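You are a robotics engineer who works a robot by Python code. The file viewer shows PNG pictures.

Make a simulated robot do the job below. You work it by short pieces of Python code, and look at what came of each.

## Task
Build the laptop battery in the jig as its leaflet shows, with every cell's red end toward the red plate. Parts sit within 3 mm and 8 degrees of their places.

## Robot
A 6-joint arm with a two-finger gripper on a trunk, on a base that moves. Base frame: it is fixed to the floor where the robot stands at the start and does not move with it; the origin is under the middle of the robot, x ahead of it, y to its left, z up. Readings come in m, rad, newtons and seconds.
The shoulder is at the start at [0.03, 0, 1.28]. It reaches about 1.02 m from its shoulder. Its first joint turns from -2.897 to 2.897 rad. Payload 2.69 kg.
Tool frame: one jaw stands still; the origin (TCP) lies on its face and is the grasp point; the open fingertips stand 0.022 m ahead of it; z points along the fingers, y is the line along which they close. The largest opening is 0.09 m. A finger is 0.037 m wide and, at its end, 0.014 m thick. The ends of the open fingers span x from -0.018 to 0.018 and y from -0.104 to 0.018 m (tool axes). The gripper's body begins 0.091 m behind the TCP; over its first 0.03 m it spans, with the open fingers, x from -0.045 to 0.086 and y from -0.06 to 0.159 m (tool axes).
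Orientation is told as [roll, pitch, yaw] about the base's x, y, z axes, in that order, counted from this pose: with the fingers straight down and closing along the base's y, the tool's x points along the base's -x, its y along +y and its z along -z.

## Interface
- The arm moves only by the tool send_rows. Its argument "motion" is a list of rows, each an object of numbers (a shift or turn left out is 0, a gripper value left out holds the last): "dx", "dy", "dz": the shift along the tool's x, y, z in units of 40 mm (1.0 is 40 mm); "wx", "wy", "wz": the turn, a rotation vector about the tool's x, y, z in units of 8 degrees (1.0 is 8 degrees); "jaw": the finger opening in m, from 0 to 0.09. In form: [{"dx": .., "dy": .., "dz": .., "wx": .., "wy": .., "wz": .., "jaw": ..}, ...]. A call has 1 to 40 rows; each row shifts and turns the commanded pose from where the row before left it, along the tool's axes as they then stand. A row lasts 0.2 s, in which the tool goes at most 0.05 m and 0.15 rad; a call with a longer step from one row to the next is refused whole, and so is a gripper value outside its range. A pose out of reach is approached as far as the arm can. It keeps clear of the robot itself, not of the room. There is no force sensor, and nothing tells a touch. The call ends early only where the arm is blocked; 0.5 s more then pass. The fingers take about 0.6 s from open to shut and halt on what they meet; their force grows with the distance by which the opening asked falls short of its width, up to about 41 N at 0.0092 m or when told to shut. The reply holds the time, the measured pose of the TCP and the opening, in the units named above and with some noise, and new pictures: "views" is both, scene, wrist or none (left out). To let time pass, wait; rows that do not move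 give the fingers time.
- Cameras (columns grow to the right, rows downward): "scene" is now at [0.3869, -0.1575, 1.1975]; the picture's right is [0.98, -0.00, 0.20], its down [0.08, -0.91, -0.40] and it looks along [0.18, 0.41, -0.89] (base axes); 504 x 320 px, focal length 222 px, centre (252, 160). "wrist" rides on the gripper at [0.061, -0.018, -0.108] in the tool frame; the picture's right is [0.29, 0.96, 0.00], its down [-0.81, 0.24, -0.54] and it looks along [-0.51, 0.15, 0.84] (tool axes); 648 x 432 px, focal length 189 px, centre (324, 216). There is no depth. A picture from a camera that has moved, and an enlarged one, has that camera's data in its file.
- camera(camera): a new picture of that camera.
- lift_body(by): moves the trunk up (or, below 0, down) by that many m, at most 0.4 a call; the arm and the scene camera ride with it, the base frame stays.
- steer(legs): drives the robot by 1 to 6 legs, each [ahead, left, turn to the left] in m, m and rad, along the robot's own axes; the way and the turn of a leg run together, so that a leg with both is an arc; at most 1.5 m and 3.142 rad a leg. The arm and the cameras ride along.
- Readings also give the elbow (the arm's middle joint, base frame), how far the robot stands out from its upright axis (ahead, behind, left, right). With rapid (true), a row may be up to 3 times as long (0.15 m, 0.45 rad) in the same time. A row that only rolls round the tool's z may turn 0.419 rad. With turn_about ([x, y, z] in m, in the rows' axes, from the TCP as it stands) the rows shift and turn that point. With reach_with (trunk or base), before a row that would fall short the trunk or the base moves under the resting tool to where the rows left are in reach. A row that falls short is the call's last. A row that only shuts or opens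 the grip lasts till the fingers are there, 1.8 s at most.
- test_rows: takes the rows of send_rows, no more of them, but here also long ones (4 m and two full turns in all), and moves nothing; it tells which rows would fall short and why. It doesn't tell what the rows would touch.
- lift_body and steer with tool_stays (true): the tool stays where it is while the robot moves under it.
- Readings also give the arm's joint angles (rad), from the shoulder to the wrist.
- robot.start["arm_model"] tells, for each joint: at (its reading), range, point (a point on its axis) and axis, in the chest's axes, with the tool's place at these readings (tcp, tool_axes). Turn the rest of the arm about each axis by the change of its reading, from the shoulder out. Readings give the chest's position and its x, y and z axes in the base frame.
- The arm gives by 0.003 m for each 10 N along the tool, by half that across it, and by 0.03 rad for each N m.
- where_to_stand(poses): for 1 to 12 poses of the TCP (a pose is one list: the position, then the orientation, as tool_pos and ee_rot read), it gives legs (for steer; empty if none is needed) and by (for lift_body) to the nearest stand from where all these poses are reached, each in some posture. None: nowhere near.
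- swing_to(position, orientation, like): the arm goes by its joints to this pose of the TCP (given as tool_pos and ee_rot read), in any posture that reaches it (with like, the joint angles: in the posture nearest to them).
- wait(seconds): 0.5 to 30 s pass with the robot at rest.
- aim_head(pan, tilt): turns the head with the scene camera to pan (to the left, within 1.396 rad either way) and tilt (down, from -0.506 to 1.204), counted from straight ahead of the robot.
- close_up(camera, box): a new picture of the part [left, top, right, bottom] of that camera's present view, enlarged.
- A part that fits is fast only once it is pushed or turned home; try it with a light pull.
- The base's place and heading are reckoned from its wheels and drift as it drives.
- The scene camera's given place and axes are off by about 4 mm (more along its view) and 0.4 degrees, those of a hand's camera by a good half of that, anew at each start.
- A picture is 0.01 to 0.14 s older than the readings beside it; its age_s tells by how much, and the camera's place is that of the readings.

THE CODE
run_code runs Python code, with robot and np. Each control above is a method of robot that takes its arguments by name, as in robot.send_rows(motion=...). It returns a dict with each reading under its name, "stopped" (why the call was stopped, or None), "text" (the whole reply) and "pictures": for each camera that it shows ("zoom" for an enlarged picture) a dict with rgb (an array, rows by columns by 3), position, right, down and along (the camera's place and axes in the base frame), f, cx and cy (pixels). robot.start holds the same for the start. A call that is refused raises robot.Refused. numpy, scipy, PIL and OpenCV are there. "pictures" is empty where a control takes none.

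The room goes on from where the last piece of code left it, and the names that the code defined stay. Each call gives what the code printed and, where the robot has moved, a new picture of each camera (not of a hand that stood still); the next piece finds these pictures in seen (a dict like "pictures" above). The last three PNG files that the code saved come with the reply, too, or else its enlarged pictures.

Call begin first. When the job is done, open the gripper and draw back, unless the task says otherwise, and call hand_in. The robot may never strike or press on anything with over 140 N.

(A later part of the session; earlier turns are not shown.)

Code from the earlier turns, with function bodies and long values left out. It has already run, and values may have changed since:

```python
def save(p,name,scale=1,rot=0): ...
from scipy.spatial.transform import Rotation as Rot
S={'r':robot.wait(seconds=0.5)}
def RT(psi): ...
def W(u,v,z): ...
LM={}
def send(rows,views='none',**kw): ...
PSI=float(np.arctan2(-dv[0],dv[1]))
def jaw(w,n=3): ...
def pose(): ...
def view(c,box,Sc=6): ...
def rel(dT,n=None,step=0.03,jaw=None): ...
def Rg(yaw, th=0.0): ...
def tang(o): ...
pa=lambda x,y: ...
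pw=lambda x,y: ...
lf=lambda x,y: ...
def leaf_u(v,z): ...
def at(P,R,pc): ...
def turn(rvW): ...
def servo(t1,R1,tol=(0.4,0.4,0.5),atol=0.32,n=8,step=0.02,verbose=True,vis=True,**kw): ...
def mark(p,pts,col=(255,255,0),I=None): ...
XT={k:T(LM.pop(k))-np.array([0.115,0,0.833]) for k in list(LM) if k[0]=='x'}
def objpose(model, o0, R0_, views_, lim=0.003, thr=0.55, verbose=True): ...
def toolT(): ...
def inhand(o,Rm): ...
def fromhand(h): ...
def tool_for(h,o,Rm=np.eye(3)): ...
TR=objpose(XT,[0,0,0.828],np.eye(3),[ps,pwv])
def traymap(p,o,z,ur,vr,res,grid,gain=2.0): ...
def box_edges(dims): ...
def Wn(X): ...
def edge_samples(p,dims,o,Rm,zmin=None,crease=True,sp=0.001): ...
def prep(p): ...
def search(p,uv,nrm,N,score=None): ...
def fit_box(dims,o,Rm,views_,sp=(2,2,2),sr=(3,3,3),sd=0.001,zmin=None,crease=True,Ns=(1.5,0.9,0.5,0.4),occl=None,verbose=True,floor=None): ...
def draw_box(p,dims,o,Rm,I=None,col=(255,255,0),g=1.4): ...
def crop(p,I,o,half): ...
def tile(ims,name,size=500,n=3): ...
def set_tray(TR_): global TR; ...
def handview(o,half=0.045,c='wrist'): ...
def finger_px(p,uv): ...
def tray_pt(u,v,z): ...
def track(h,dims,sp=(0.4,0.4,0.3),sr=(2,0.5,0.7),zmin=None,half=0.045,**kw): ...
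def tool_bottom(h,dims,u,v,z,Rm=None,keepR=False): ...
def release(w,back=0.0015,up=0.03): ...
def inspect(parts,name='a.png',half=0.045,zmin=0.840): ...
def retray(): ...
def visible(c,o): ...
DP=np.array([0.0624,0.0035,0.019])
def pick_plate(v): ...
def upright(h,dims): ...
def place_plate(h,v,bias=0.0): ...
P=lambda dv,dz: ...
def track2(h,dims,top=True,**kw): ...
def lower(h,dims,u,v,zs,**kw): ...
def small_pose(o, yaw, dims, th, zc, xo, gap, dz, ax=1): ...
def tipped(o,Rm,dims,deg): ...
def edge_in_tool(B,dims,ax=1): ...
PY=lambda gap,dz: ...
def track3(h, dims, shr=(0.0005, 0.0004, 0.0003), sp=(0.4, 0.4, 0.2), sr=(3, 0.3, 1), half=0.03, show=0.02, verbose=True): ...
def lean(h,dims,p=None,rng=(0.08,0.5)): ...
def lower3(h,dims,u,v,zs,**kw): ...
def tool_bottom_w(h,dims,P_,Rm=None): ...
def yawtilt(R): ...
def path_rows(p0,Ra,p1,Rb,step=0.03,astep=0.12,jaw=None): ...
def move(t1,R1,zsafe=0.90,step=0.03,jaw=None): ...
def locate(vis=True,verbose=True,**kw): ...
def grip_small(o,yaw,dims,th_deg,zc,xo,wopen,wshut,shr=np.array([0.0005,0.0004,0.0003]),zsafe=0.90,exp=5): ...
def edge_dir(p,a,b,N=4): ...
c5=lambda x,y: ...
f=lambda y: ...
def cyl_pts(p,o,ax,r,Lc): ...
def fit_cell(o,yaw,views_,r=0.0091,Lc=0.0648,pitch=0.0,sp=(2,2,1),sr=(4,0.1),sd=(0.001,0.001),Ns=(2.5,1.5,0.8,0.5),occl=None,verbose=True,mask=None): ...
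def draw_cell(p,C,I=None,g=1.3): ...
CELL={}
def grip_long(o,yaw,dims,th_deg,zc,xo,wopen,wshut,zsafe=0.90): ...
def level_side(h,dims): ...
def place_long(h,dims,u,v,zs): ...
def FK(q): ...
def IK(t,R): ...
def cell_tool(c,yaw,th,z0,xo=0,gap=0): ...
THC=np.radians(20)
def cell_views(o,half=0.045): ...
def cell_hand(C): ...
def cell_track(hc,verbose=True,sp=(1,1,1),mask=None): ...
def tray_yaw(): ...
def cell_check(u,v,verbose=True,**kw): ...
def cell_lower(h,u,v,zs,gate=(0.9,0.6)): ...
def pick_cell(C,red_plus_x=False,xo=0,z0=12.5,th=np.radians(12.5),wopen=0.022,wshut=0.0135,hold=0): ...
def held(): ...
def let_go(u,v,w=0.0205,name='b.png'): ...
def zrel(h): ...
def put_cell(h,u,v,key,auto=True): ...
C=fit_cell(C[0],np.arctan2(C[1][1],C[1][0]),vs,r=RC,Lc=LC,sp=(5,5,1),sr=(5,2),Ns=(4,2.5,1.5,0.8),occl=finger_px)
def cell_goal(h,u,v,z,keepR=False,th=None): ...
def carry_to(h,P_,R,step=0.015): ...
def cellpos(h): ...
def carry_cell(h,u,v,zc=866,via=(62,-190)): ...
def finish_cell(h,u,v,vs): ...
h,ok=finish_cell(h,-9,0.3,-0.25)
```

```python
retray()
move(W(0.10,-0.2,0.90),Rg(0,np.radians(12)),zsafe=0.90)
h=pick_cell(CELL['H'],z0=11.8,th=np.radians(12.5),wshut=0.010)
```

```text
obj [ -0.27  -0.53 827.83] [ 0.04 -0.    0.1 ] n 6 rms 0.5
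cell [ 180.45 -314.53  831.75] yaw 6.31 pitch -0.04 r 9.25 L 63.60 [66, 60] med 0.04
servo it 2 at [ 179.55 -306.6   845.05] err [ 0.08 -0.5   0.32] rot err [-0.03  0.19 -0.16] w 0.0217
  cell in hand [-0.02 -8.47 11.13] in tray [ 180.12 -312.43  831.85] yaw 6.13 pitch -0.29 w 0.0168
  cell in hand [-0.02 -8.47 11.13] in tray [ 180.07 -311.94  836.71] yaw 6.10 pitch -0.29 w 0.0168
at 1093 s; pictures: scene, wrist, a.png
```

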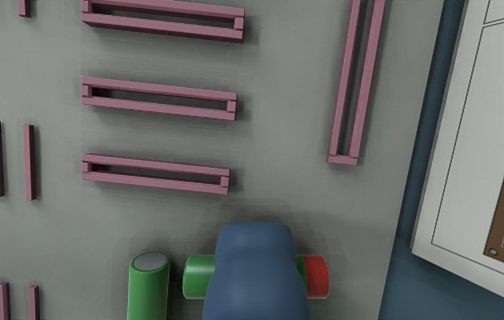

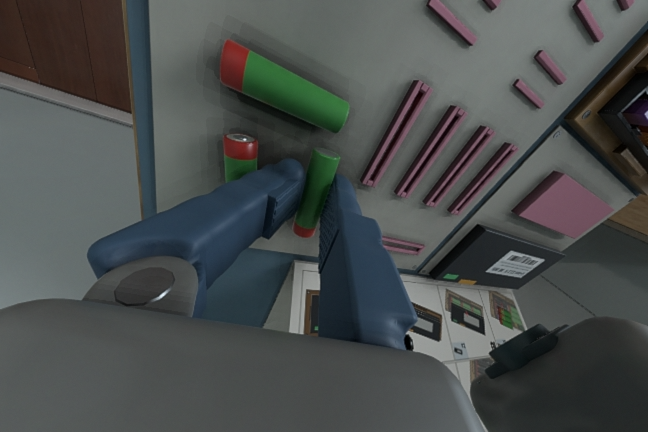

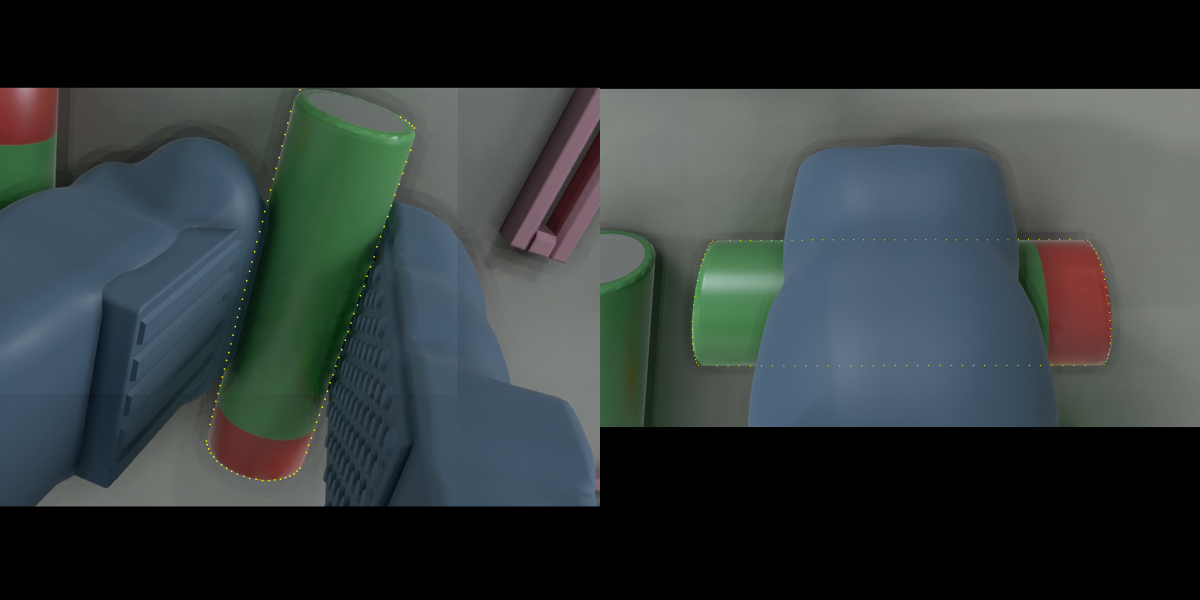

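```python
CELL.pop('H')
h=carry_cell(h,-31.2,0.3); LM.pop('x3',None)
retray()
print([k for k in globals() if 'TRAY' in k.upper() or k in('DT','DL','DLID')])
keep={k:LM.pop(k) for k in list(LM) if k[0]=='x'}; locate(); LM.update(keep)
p=view('scene',[30,90,490,320],4)
DT=np.array([0.0875,0.2198,0.0114])
B=fit_box(DT,TR[0]+[0,0,0.0058],TR[1],[p],sp=(1,1,0.1),sr=(0.1,0.1,1),crease=False,occl=finger_px,Ns=(1.2,0.8,0.5))
save(draw_box(p,*B),'a.png'); save(np.zeros((4,4,3),np.uint8),'z.png')
```

```text
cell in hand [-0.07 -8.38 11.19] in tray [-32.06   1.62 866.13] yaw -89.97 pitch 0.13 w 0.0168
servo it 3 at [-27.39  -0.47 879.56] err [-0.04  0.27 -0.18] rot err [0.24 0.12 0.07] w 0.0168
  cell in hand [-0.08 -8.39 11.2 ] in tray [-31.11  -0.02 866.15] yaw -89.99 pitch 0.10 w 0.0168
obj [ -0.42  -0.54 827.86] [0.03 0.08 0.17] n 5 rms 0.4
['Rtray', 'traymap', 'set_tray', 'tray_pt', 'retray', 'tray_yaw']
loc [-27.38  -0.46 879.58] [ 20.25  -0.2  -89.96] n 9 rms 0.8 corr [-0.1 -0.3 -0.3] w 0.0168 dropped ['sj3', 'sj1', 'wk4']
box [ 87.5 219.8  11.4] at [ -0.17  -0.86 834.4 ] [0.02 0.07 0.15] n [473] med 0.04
at 1111 s; pictures: scene, wrist, a.png
```

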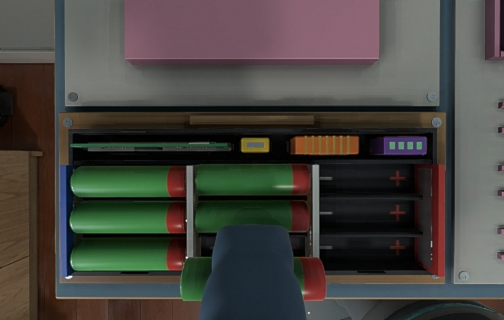

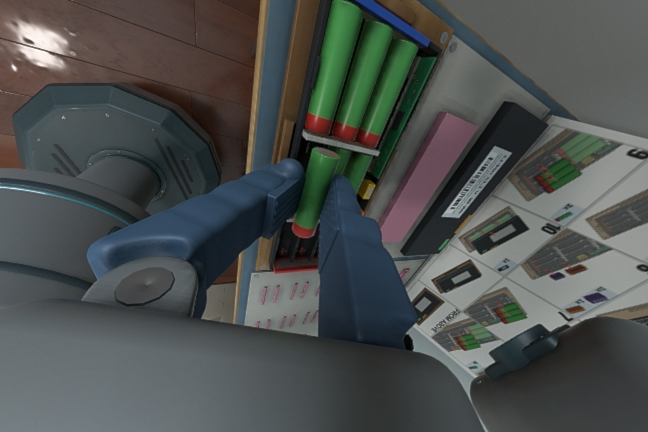

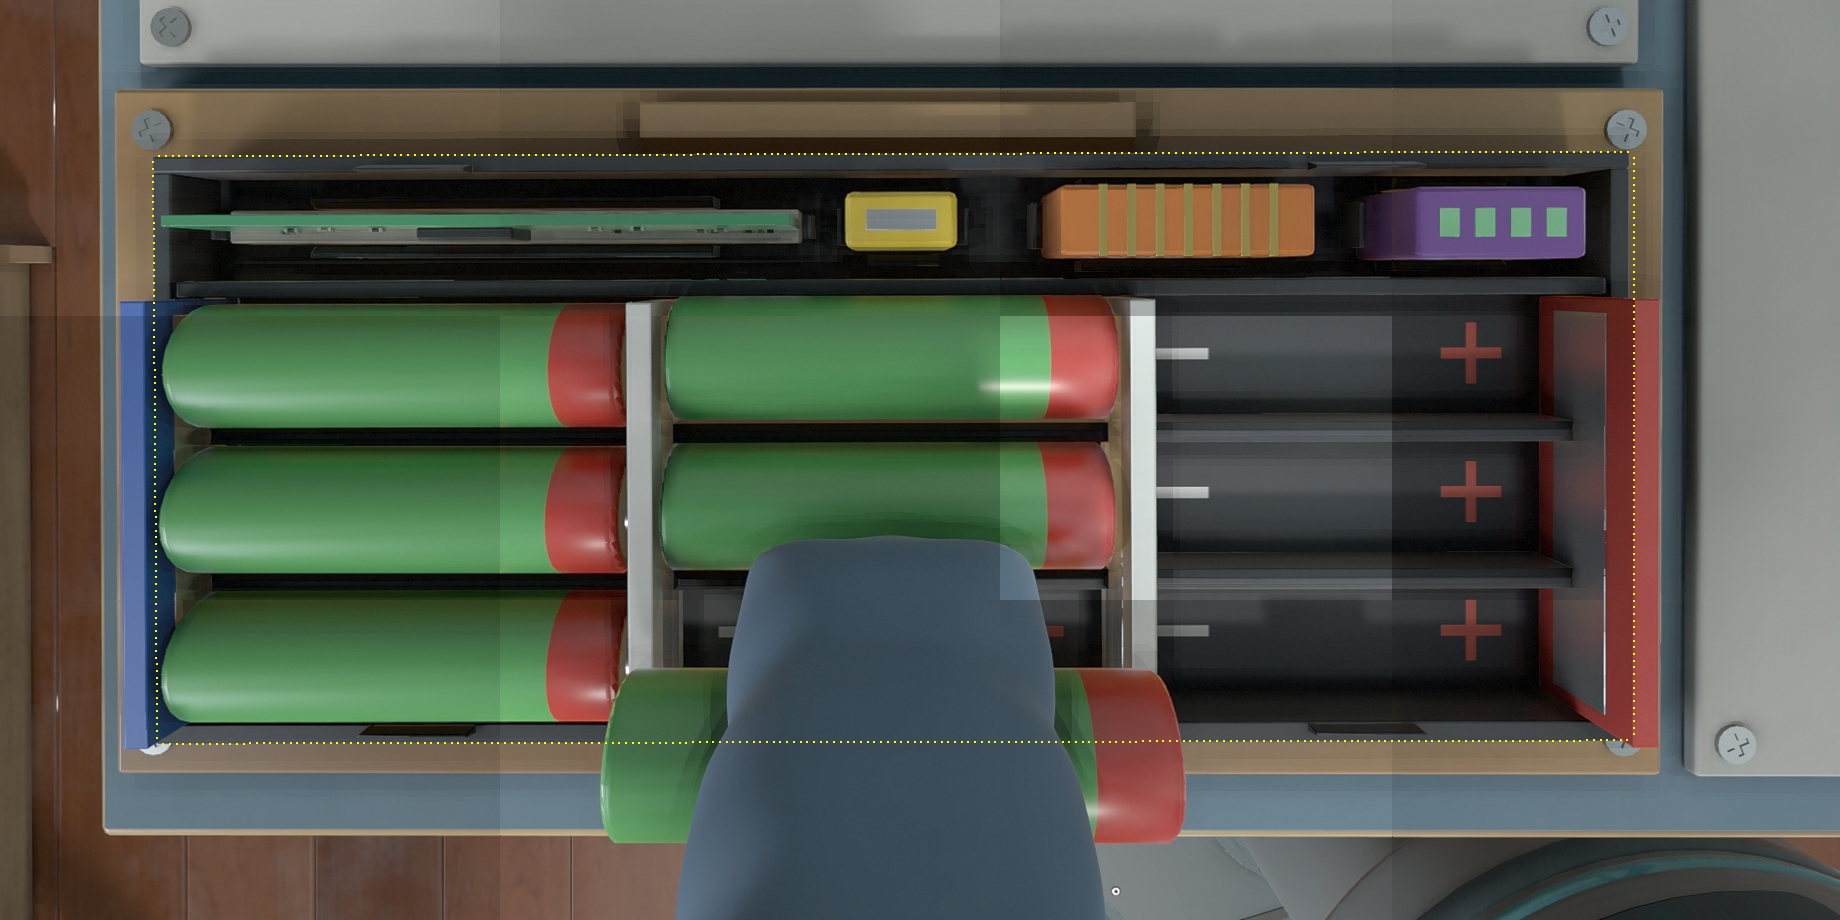

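```python
h,ok=finish_cell(h,-31.1,0.3,-0.25)
```

```text
cell in hand [-0.08 -8.39 11.05] in tray [-31.39   0.05 862.87] yaw -89.88 pitch -0.30 w 0.0168
  cell in hand [-0.03 -8.39 11.12] in tray [-31.     0.28 858.61] yaw -90.02 pitch 0.01 w 0.0168
  cell in hand [-0.07 -8.39 11.14] in tray [-30.38   0.31 855.06] yaw -90.00 pitch -0.04 w 0.0168
  cell in hand [-0.05 -8.39 11.16] in tray [-31.11   0.6  852.86] yaw -90.06 pitch 0.10 w 0.0168
seat -31.1 -0.25 cell [-30.88  -0.5  838.61] yaw -90.06 pitch 0.11
at 1119 s; pictures: scene, wrist, c.png, b.png
```

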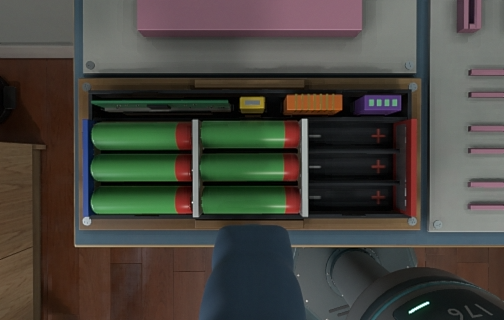

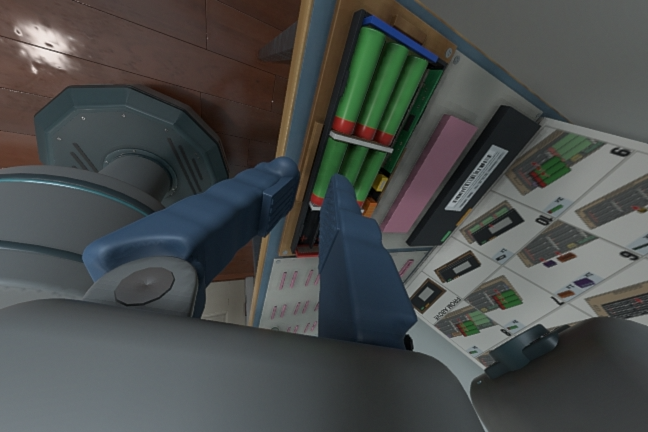

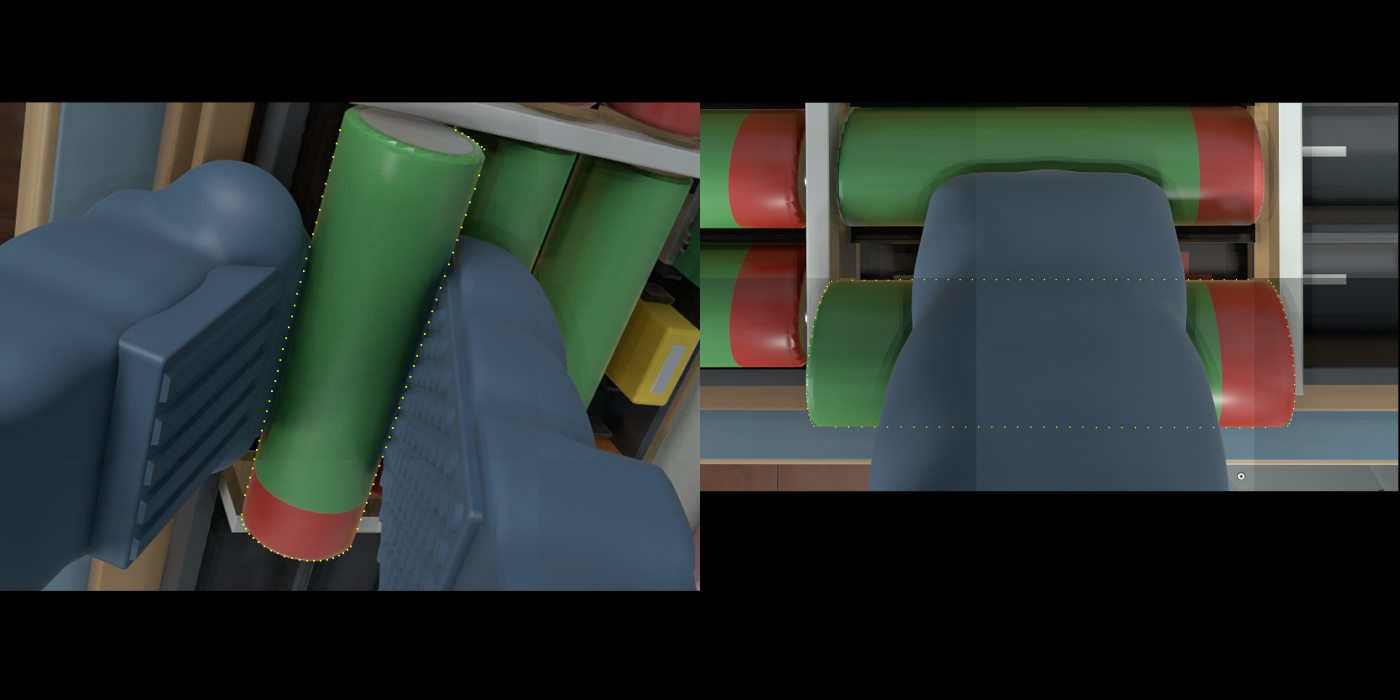

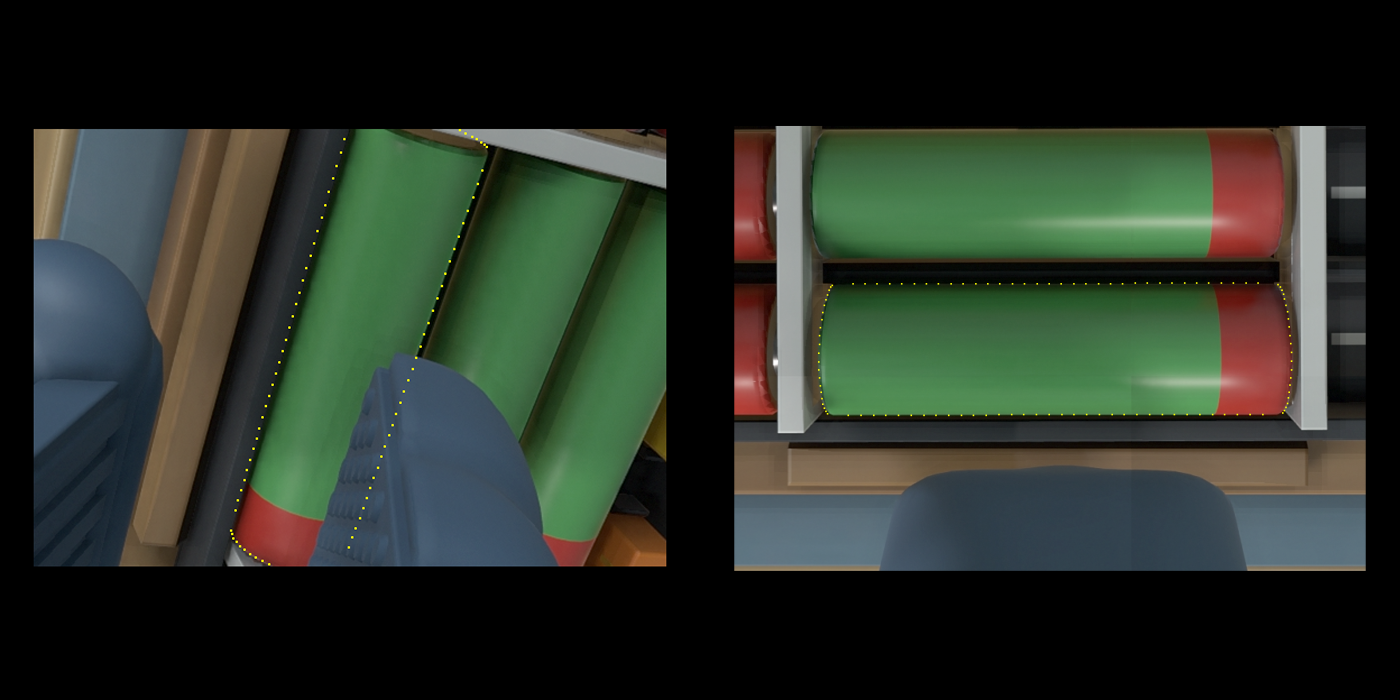

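```python
retray()
for nm,P_,yw,th in [('I',(0.1907,-0.3597,0.845),190,12.5),('Ihi',(0.1907,-0.3597,0.90),190,12.5),('G',(0.135,-0.345,0.845),-90.6,12.5),('D',(-0.022,-0.36,0.845),-90,12.5),('D0',(-0.022,-0.36,0.845),-90,8),('s1',(0.018,-0.07,0.866),-90,20),('s3',(-0.027,-0.07,0.866),-90,20),('s3hi',(-0.055,-0.07,0.9),-90,20)]:
    print(nm,IK(W(*P_),Rg(np.radians(yw),np.radians(th))))
move(W(0.10,-0.2,0.91),Rg(np.radians(40),np.radians(12)),zsafe=0.91)
h=pick_cell(CELL['I'],z0=11.8,th=np.radians(12.5),wshut=0.010)
```

```text
obj [ -0.63  -0.45 827.83] [ 0.03 -0.24  0.34] n 4 rms 0.3
I [ 0.23  0.54  1.7  -0.28  0.9  -3.07]
Ihi [ 0.23  0.47  1.65 -0.25  1.02 -3.11]
G [ 0.29  0.34  2.04 -0.    0.55  1.6 ]
D [0.33 0.02 2.48 0.02 0.42 1.52]
D0 [0.33 0.05 2.43 0.01 0.52 1.53]
s1 [-0.43  0.24  2.15 -0.46  0.54  2.67]
s3 [-0.51  0.17  2.24 -0.5   0.54  2.79]
s3hi [-0.56  0.07  2.25 -0.45  0.63  2.77]
Traceback (most recent call last):
  File "code130", line 6, in <module>
    h=pick_cell(CELL['I'],z0=11.8,th=np.radians(12.5),wshut=0.010)
  File "code116", line 9, in pick_cell
    move(*P(2.0,27),jaw=wopen); servo(*P(2.0,27),tol=(1,1,1.2),atol=0.35,verbose=False)
    ~~~~^^^^^^^^^^^^^^^^^^^^^^
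  File "code79", line 21, in move
    if 'every row is in reach' not in tx: raise RuntimeError(tx)
                                          ^^^^^^^^^^^^^^^^^^^^^^
RuntimeError: would fall short: row 22 (row 22: joint 6 at its end (1 is at the shoulder); short by 0.007 m and 0.087 rad; the last pose is in reach with the trunk moved by 0.05 m; with reach_with the robot looks for a place from which the rows are in reach)
at 1125 s; pictures: scene, wrist, 9677_zoom.png, 9678_zoom.png, 9679_zoom.png
```

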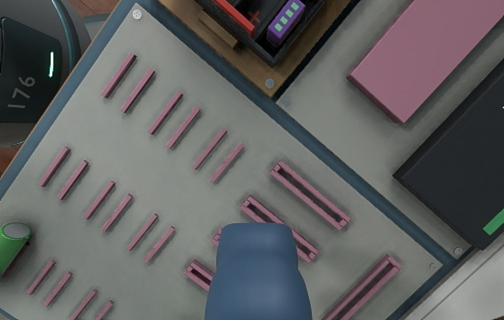

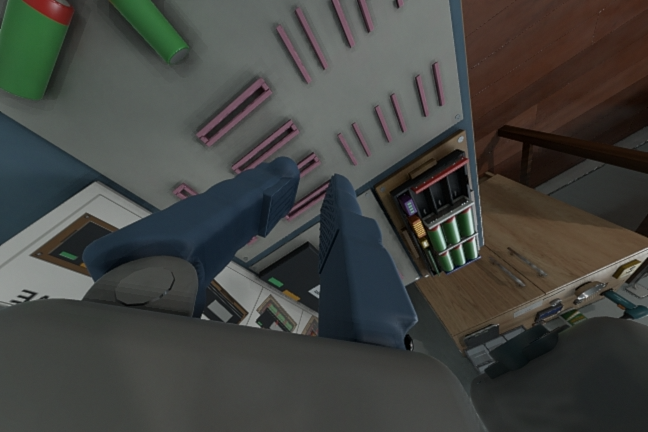

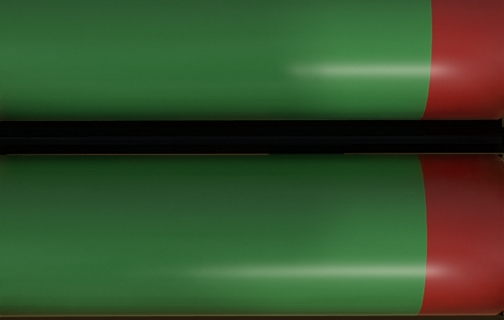

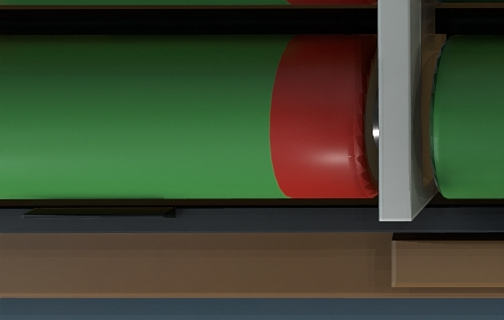

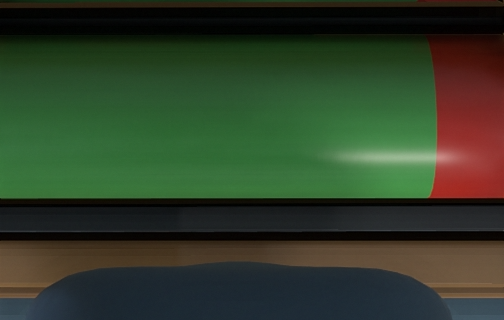

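```python
def flipd(h): return h[1][0]>0
def cell_goal(h,u,v,z,keepR=False,th=None):
    if keepR: R=pose()[1]
    else:
        a=-np.pi/2+tray_yaw(); R=Rg(a+np.pi,0.0 if th is None else th) if flipd(h) else Rg(a,THC if th is None else th)
        ax=R@h[1]; want=RT(PSI)@np.array([np.cos(a),np.sin(a),0]); rv=np.cross(ax,want); assert np.linalg.norm(rv)<0.08 and ax@want>0
        R=Rot.from_rotvec(rv).as_matrix()@R
    return W(*tray_pt(u,v,z))-R@h[0],R
def carry_cell(h,u,v,zc=866,via=(62,-190)):
    p=cellpos(h); y,a=yawtilt(pose()[1]); th=np.linalg.norm(a); yf=np.pi/2 if flipd(h) else -np.pi/2
    carry_to(h,[p[0],p[1],max(p[2],856)],pose()[1],step=0.005)
    carry_to(h,[via[0],via[1],856],Rg(y,th))
    if abs(y-yf)>0.05: carry_to(h,[via[0],via[1],856],Rg(yf,th))
    carry_to(h,[via[0],-160,zc+1],Rg(yf,th))
    t1,R1=cell_goal(h,u,v,zc)
    carry_to(h,[max(u,5),v-20,zc+1],Rg(yf,np.radians(5 if flipd(h) else 16)))
    carry_to(h,tray_pt(u,v,zc+1)*1000,R1); locate(verbose=False)
    h,x=cell_track(h)
    servo(*cell_goal(h,u,v,zc),tol=(0.7,0.5,1.0),n=5); h,x=cell_track(h); held()
    return h
def finish_cell(h,u,v,vs,zr=None):
    zr=zr or zrel(h)
    h,ok=cell_lower(h,u,v,[862,859,zr+2.5,zr],gate=(0.9,0.45)); tile(S['trk'],'c.png',700)
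    x=S['x']
    if ok and abs(x[0]-u)<1.0 and abs(x[1]-v)<0.6 and x[2]<zr+1.2:
        jaw(0.021,3); rel([0,0,0.03],step=0.01); rel([0.03 if flipd(h) else -0.03,0,0.0]); locate(verbose=False); tile(cell_check(u,vs),'b.png',700); return h,True
    print('not released'); return h,False
move(W(0.15,-0.3,0.91),Rg(np.radians(10),np.radians(12)),zsafe=0.91)
h=pick_cell(CELL['I'],red_plus_x=True,z0=11.8,th=np.radians(12.5),wshut=0.010)
```

```text
cell [ 190.25 -359.57  831.85] yaw -170.05 pitch 0.01 r 9.25 L 63.60 [59, 60] med 0.04
servo it 1 at [ 188.73 -352.42  845.13] err [0.23 0.21 0.24] rot err [0.06 0.03 0.11] w 0.0212
  cell in hand [-0.03 -8.45 11.12] in tray [ 188.21 -358.71  831.97] yaw -170.37 pitch 0.17 w 0.0163
  cell in hand [-0.03 -8.46 11.14] in tray [ 189.1  -358.5   837.33] yaw -170.41 pitch 0.29 w 0.0163
at 1139 s; pictures: scene, wrist, a.png
```

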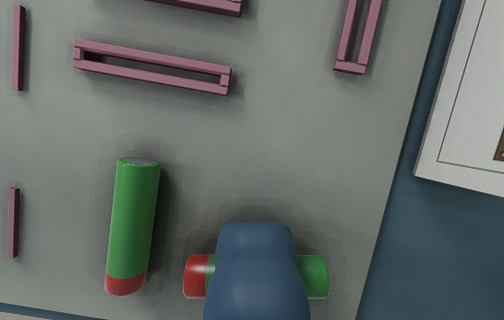

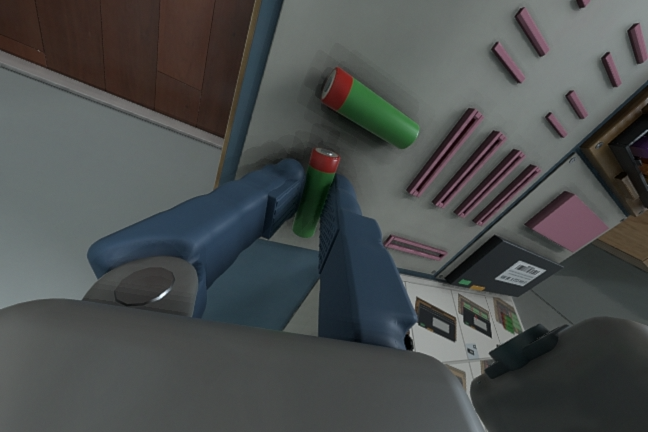

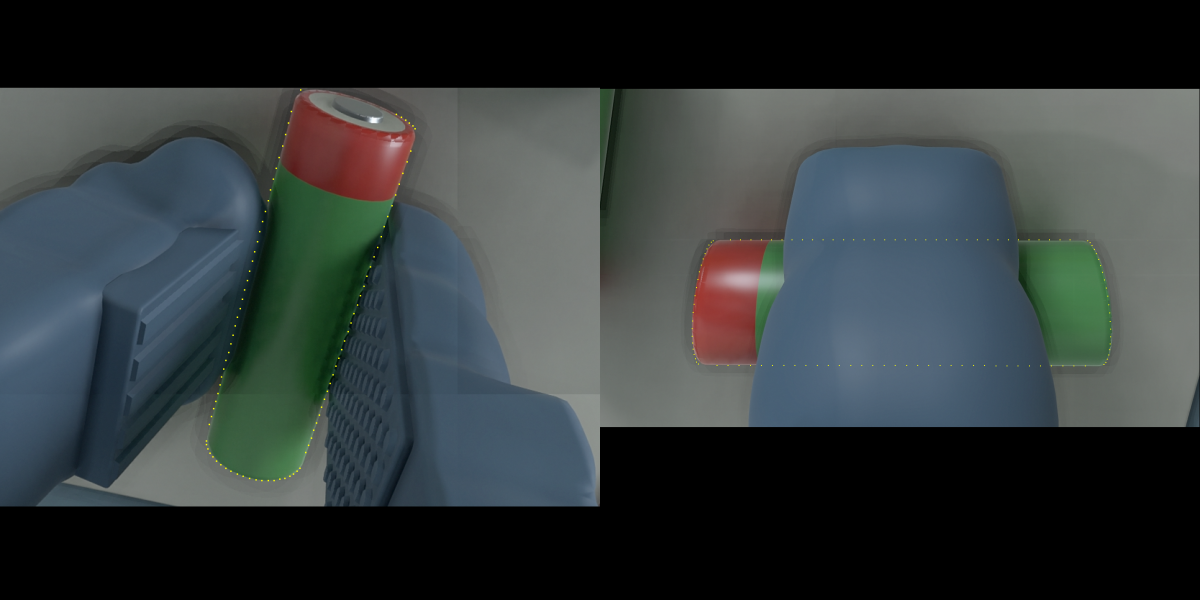

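```python
CELL.pop('I')
h=carry_cell(h,13.2,-69.5); LM.pop('x2',None)
def bay_check(v0,v1,show=True):
    p=handview(tray_pt(-9,(v0+v1)/2,848),0.062,'scene'); I=None; out=[]
    t,R=toolT(); 
    for v in (v0,v1):
        B=fit_box(DP,tray_pt(-9,v,839.4),TR[1],[p],sp=(0.7,1,0.1),sr=(1,0.1,0.5),zmin=0.846,occl=finger_px,Ns=(1.2,0.8,0.5),verbose=False)
        tp=B[1]+B[2][:,2]*DP[2]/2; x=TR[1].T@(tp-TR[0])*1000; out.append(x[1]); I=draw_box(p,*B,I=I)
    print('plate tops v',np.round(out,2),'gap %.2f centre %.2f'%(out[0]-out[1]-3.5,np.mean(out)))
    if show: save(I,'a.png')
    return np.mean(out)
vc=bay_check(-35.2,-104.7); save(np.zeros((4,4,3),np.uint8),'z.png')
```

```text
cell in hand [-0.06 -8.39 11.14] in tray [ 11.92 -66.32 868.34] yaw -90.17 pitch -0.18 w 0.0163
servo it 1 at [  4.99 -70.03 878.06] err [-0.39  0.   -0.92] rot err [-0.03  0.18 -0.16] w 0.0163
  cell in hand [-0.07 -8.44 11.09] in tray [ 13.65 -69.48 866.98] yaw -90.30 pitch -0.22 w 0.0163
plate tops v [ -35.21 -104.77] gap 66.06 centre -69.99
at 1153 s; pictures: scene, wrist, a.png
```

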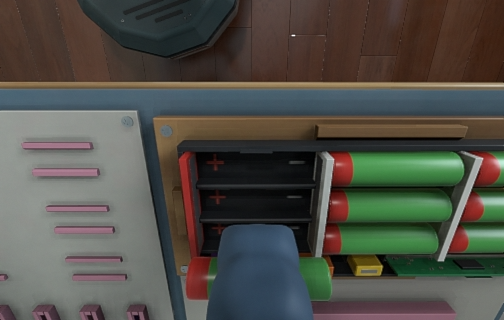

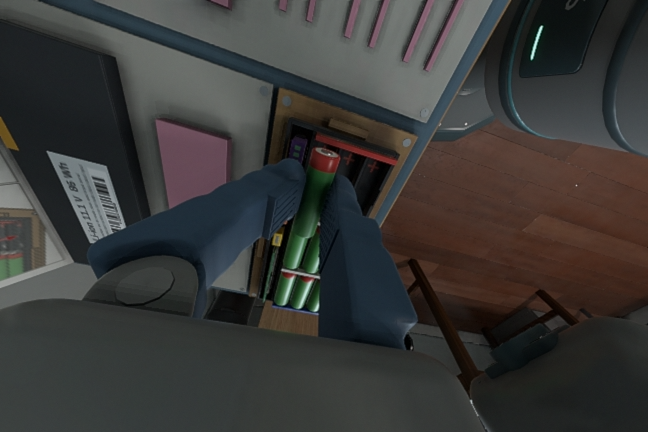

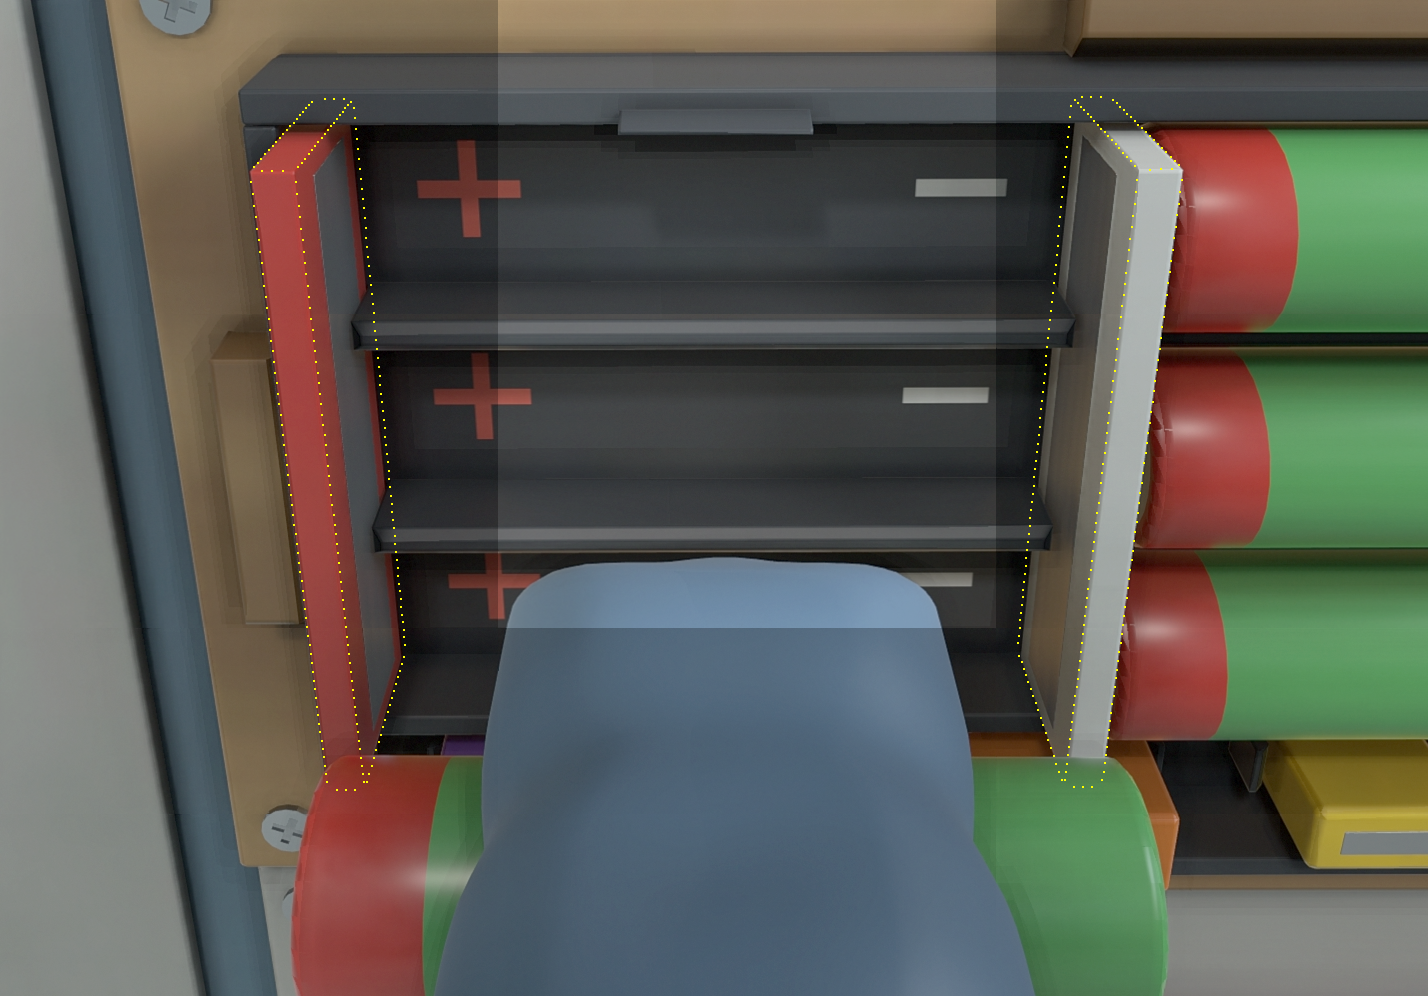

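```python
h,ok=finish_cell(h,13.2,vc+0.5,vc,zr=852.5)
```

```text
cell in hand [-0.07 -8.41 11.23] in tray [ 13.79 -69.95 860.49] yaw -90.19 pitch -0.26 w 0.0163
  cell in hand [-0.07 -8.4  11.15] in tray [ 13.45 -69.07 861.25] yaw -90.19 pitch -0.11 w 0.0163
  cell in hand [-0.06 -8.42 11.16] in tray [ 13.7  -69.43 858.74] yaw -90.17 pitch -0.17 w 0.0163
  cell in hand [-0.08 -8.4  11.14] in tray [ 13.35 -69.56 854.34] yaw -90.17 pitch -0.32 w 0.0163
  cell in hand [-0.01 -8.44 11.09] in tray [ 13.04 -69.8  851.99] yaw -90.23 pitch -0.36 w 0.0163
seat 13.2 -69.99319071647797 cell [ 13.51 -69.6  838.72] yaw -90.62 pitch 0.25
at 1163 s; pictures: scene, wrist, c.png, b.png
```

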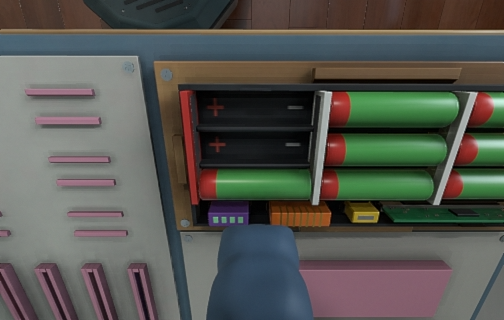

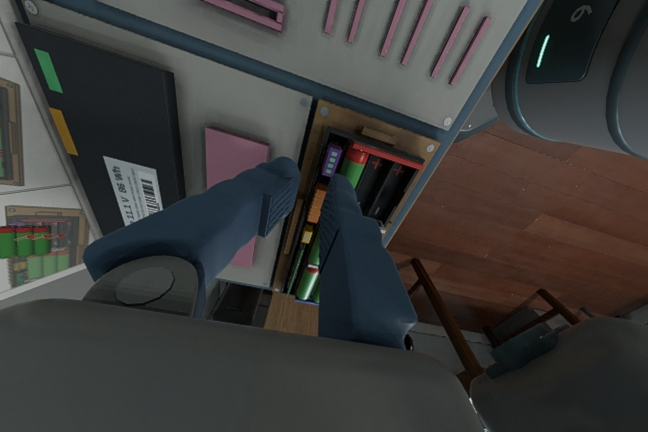

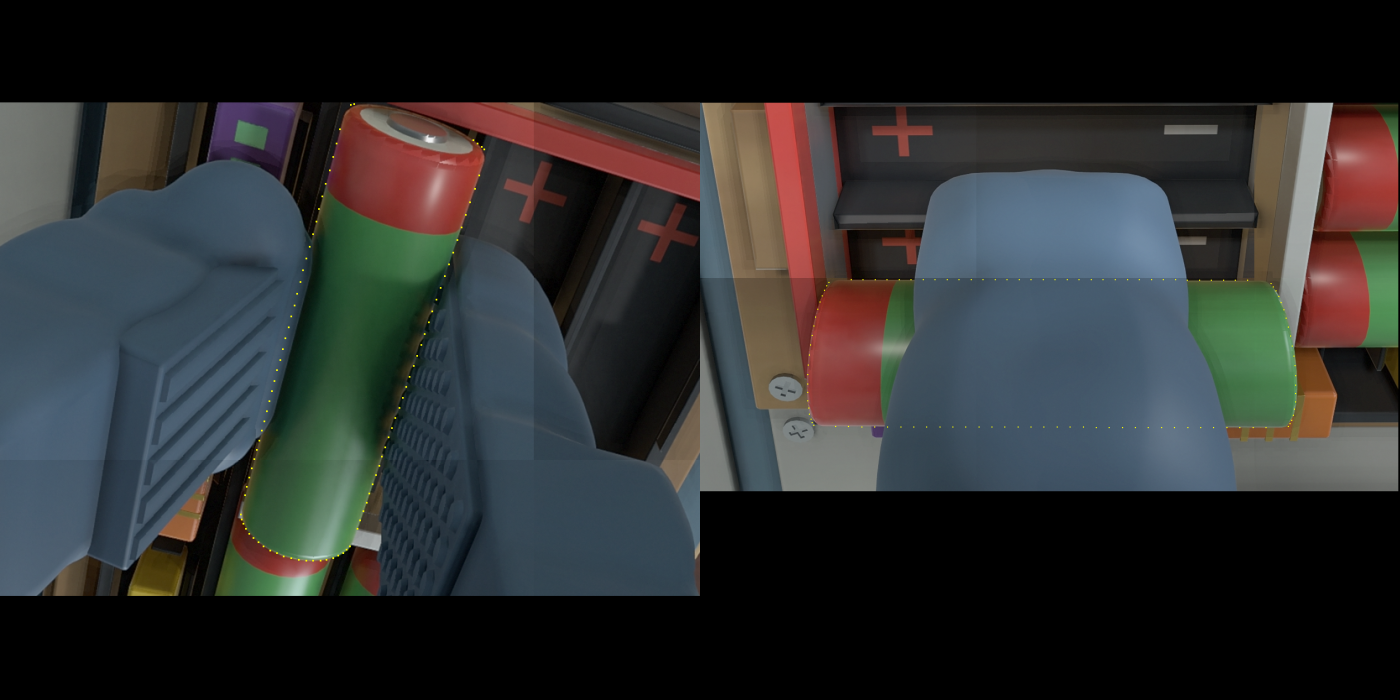

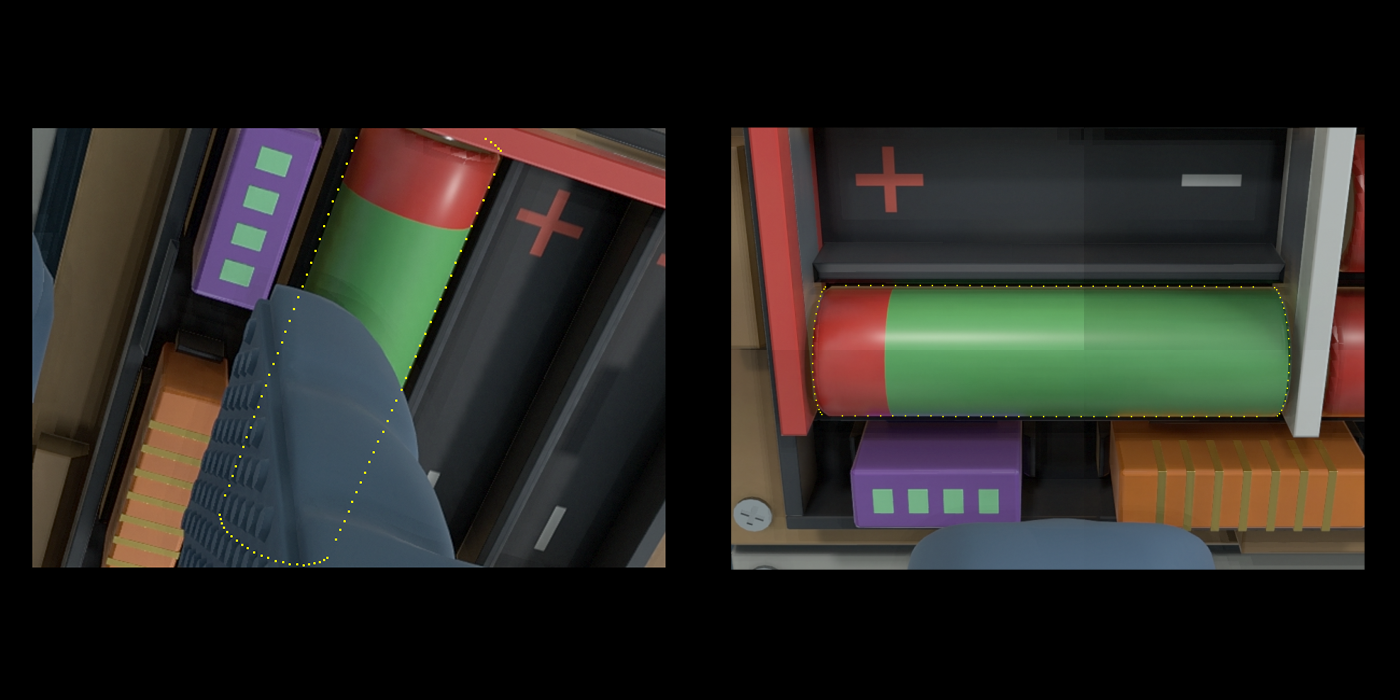

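```python
move(W(0.03,-0.25,0.90),Rg(np.radians(90),np.radians(12)),zsafe=0.90)
h=pick_cell(CELL['D'],red_plus_x=True,z0=11.6,th=np.radians(12.5),wshut=0.010,hold=2)
```

```text
cell [ -30.28 -359.99  831.79] yaw -89.97 pitch 0.06 r 9.25 L 63.60 [62, 60] med 0.06
servo it 2 at [ -38.03 -360.06  845.2 ] err [ 0.23  0.07 -0.03] rot err [-0.09  0.04  0.01] w 0.0217
  cell in hand [-0.16 -8.49 11.37] in tray [ -33.99 -358.83  832.68] yaw -90.39 pitch 0.27 w 0.0166
  cell in hand [-0.19 -8.49 11.39] in tray [ -34.3  -358.34  836.84] yaw -90.29 pitch 0.29 w 0.0166
  cell in hand [-0.18 -8.49 11.39] in tray [ -34.28 -358.32  836.84] yaw -90.27 pitch 0.28 w 0.0166
at 1179 s; pictures: scene, wrist, a.png
```

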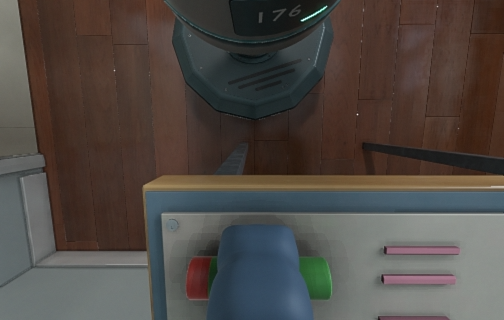

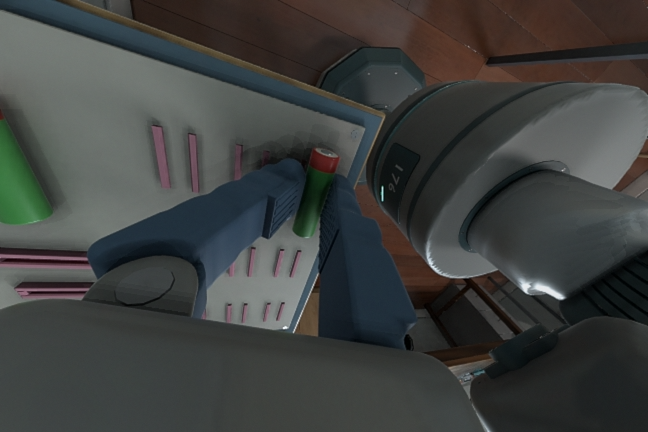

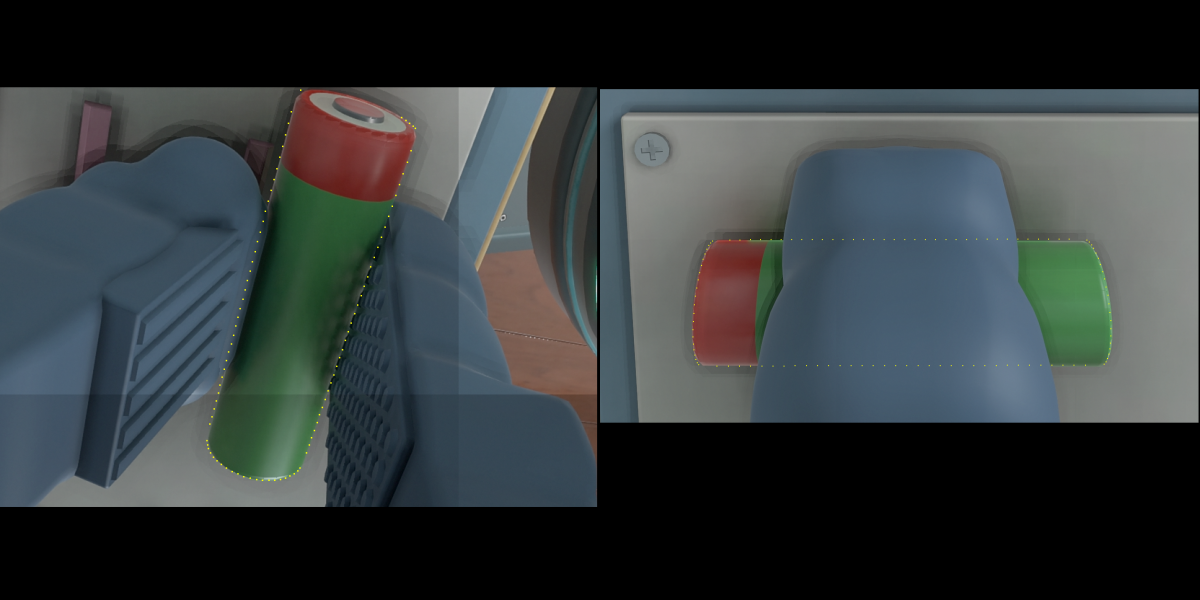

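```python
CELL.pop('D'); p_=cellpos(h)
carry_to(h,[p_[0]+2,p_[1],843],pose()[1],step=0.004)
carry_to(h,[55,-300,844],pose()[1],step=0.012)
h=carry_cell(h,-9,-69.5); LM.pop('x1',None)
def rim(apply=True,name=None):
    keep={k:LM.pop(k) for k in list(LM) if k[0]=='x'}; locate(verbose=False)
    p=view('scene',[0,40,504,320],4)
    B=fit_box(DT,TR[0]+[0,0,0.0058],TR[1],[p],sp=(1,1,0.02),sr=(0.02,0.02,1),crease=False,occl=finger_px,Ns=(1.2,0.8,0.5))
    if name: save(draw_box(p,*B),name)
    if apply:
        o=B[1].copy(); o[2]=0.8279; set_tray((o,Rot.from_euler('z',Rot.from_matrix(B[2]).as_euler('xyz')[2]).as_matrix()))
        for k in XT:
            if k not in keep: LM.pop(k)
    else: LM.update(keep)
print(np.round(TR[0]*1000,2),np.degrees(tray_yaw()))
rim(apply=False,name='b.png')
vc=bay_check(-35.2,-104.7); save(np.zeros((4,4,3),np.uint8),'z.png')
```

```text
cell in hand [-0.24 -8.43 11.26] in tray [ -7.83 -71.34 867.87] yaw -90.04 pitch -0.57 w 0.0166
servo it 2 at [-18.07 -70.11 878.19] err [ 0.43 -0.2  -0.92] rot err [-0.03  0.06 -0.06] w 0.0166
  cell in hand [-0.21 -8.42 11.27] in tray [ -9.44 -69.33 866.92] yaw -90.04 pitch 0.07 w 0.0166
[ -0.63  -0.45 827.9 ] 0.3402017468282966
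box [ 87.5 219.8  11.4] at [ -0.41   0.17 833.73] [ 0.02 -0.04 -0.11] n [383] med 0.04
plate tops v [ -34.71 -104.23] gap 66.02 centre -69.47
at 1193 s; pictures: scene, wrist, a.png
```

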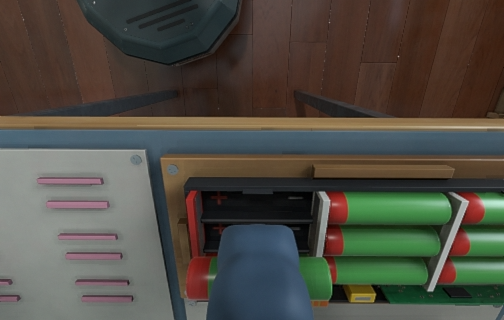

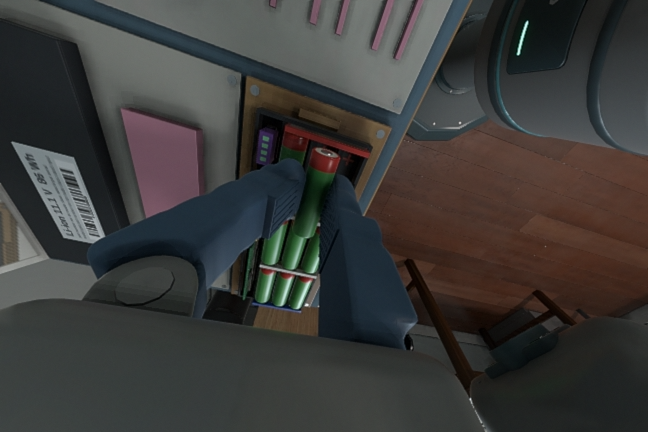

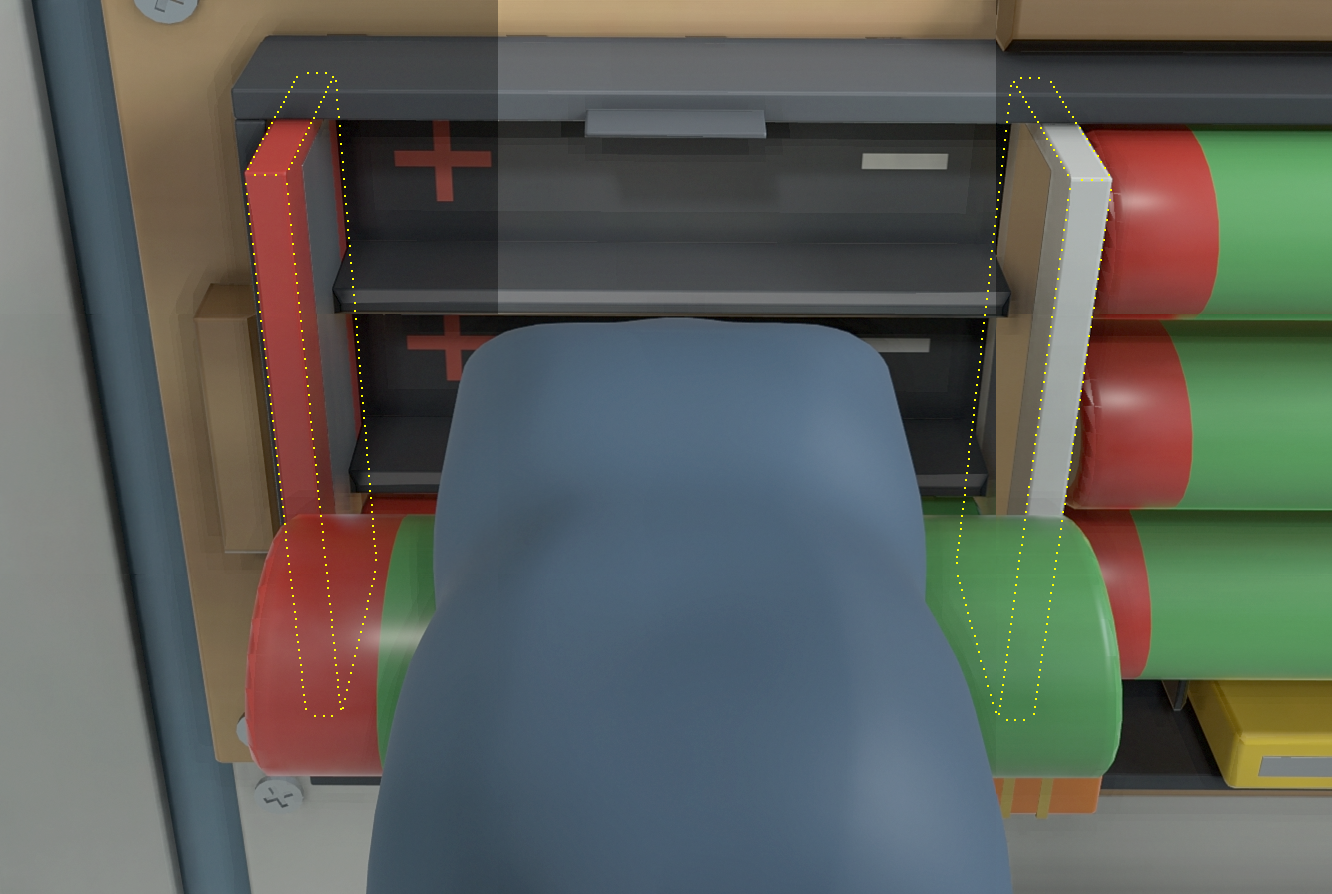

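```python
rim(apply=True)
vc=bay_check(-35.2,-104.7,show=False)
servo(*cell_goal(h,-9,vc+0.5,866,th=np.radians(-2)),tol=(0.7,0.5,1.0),n=4); h,x=cell_track(h)
h,ok=finish_cell(h,-9,vc+0.5,vc,zr=853.0)
```

```text
box [ 87.5 219.8  11.4] at [ -0.4    0.16 833.73] [ 0.02 -0.04 -0.11] n [382] med 0.04
plate tops v [ -35.4  -104.92] gap 66.02 centre -70.16
servo it 1 at [-18.25 -70.2  876.8 ] err [-0.09  0.48  0.17] rot err [-0.07 -0.12 -0.09] w 0.0166
  cell in hand [-0.23 -8.43 11.29] in tray [ -8.88 -70.17 865.82] yaw -90.10 pitch 0.05 w 0.0166
  cell in hand [-0.22 -8.42 11.27] in tray [ -8.4  -69.77 861.94] yaw -90.05 pitch 0.11 w 0.0166
  cell in hand [-0.23 -8.41 11.29] in tray [-10.44 -69.93 859.75] yaw -90.06 pitch 0.19 w 0.0166
  cell in hand [-0.24 -8.43 11.26] in tray [ -8.75 -70.04 859.42] yaw -90.11 pitch 0.04 w 0.0166
  cell in hand [-0.2  -8.45 11.29] in tray [ -8.42 -69.34 855.31] yaw -90.06 pitch 0.05 w 0.0166
  cell in hand [-0.12 -8.53 11.33] in tray [ -9.11 -69.68 853.24] yaw -89.84 pitch -0.12 w 0.0166
seat -9 -70.16331928388834 cell [ -8.83 -69.89 838.7 ] yaw -90.04 pitch 0.29
at 1203 s; pictures: scene, wrist, c.png, b.png
```

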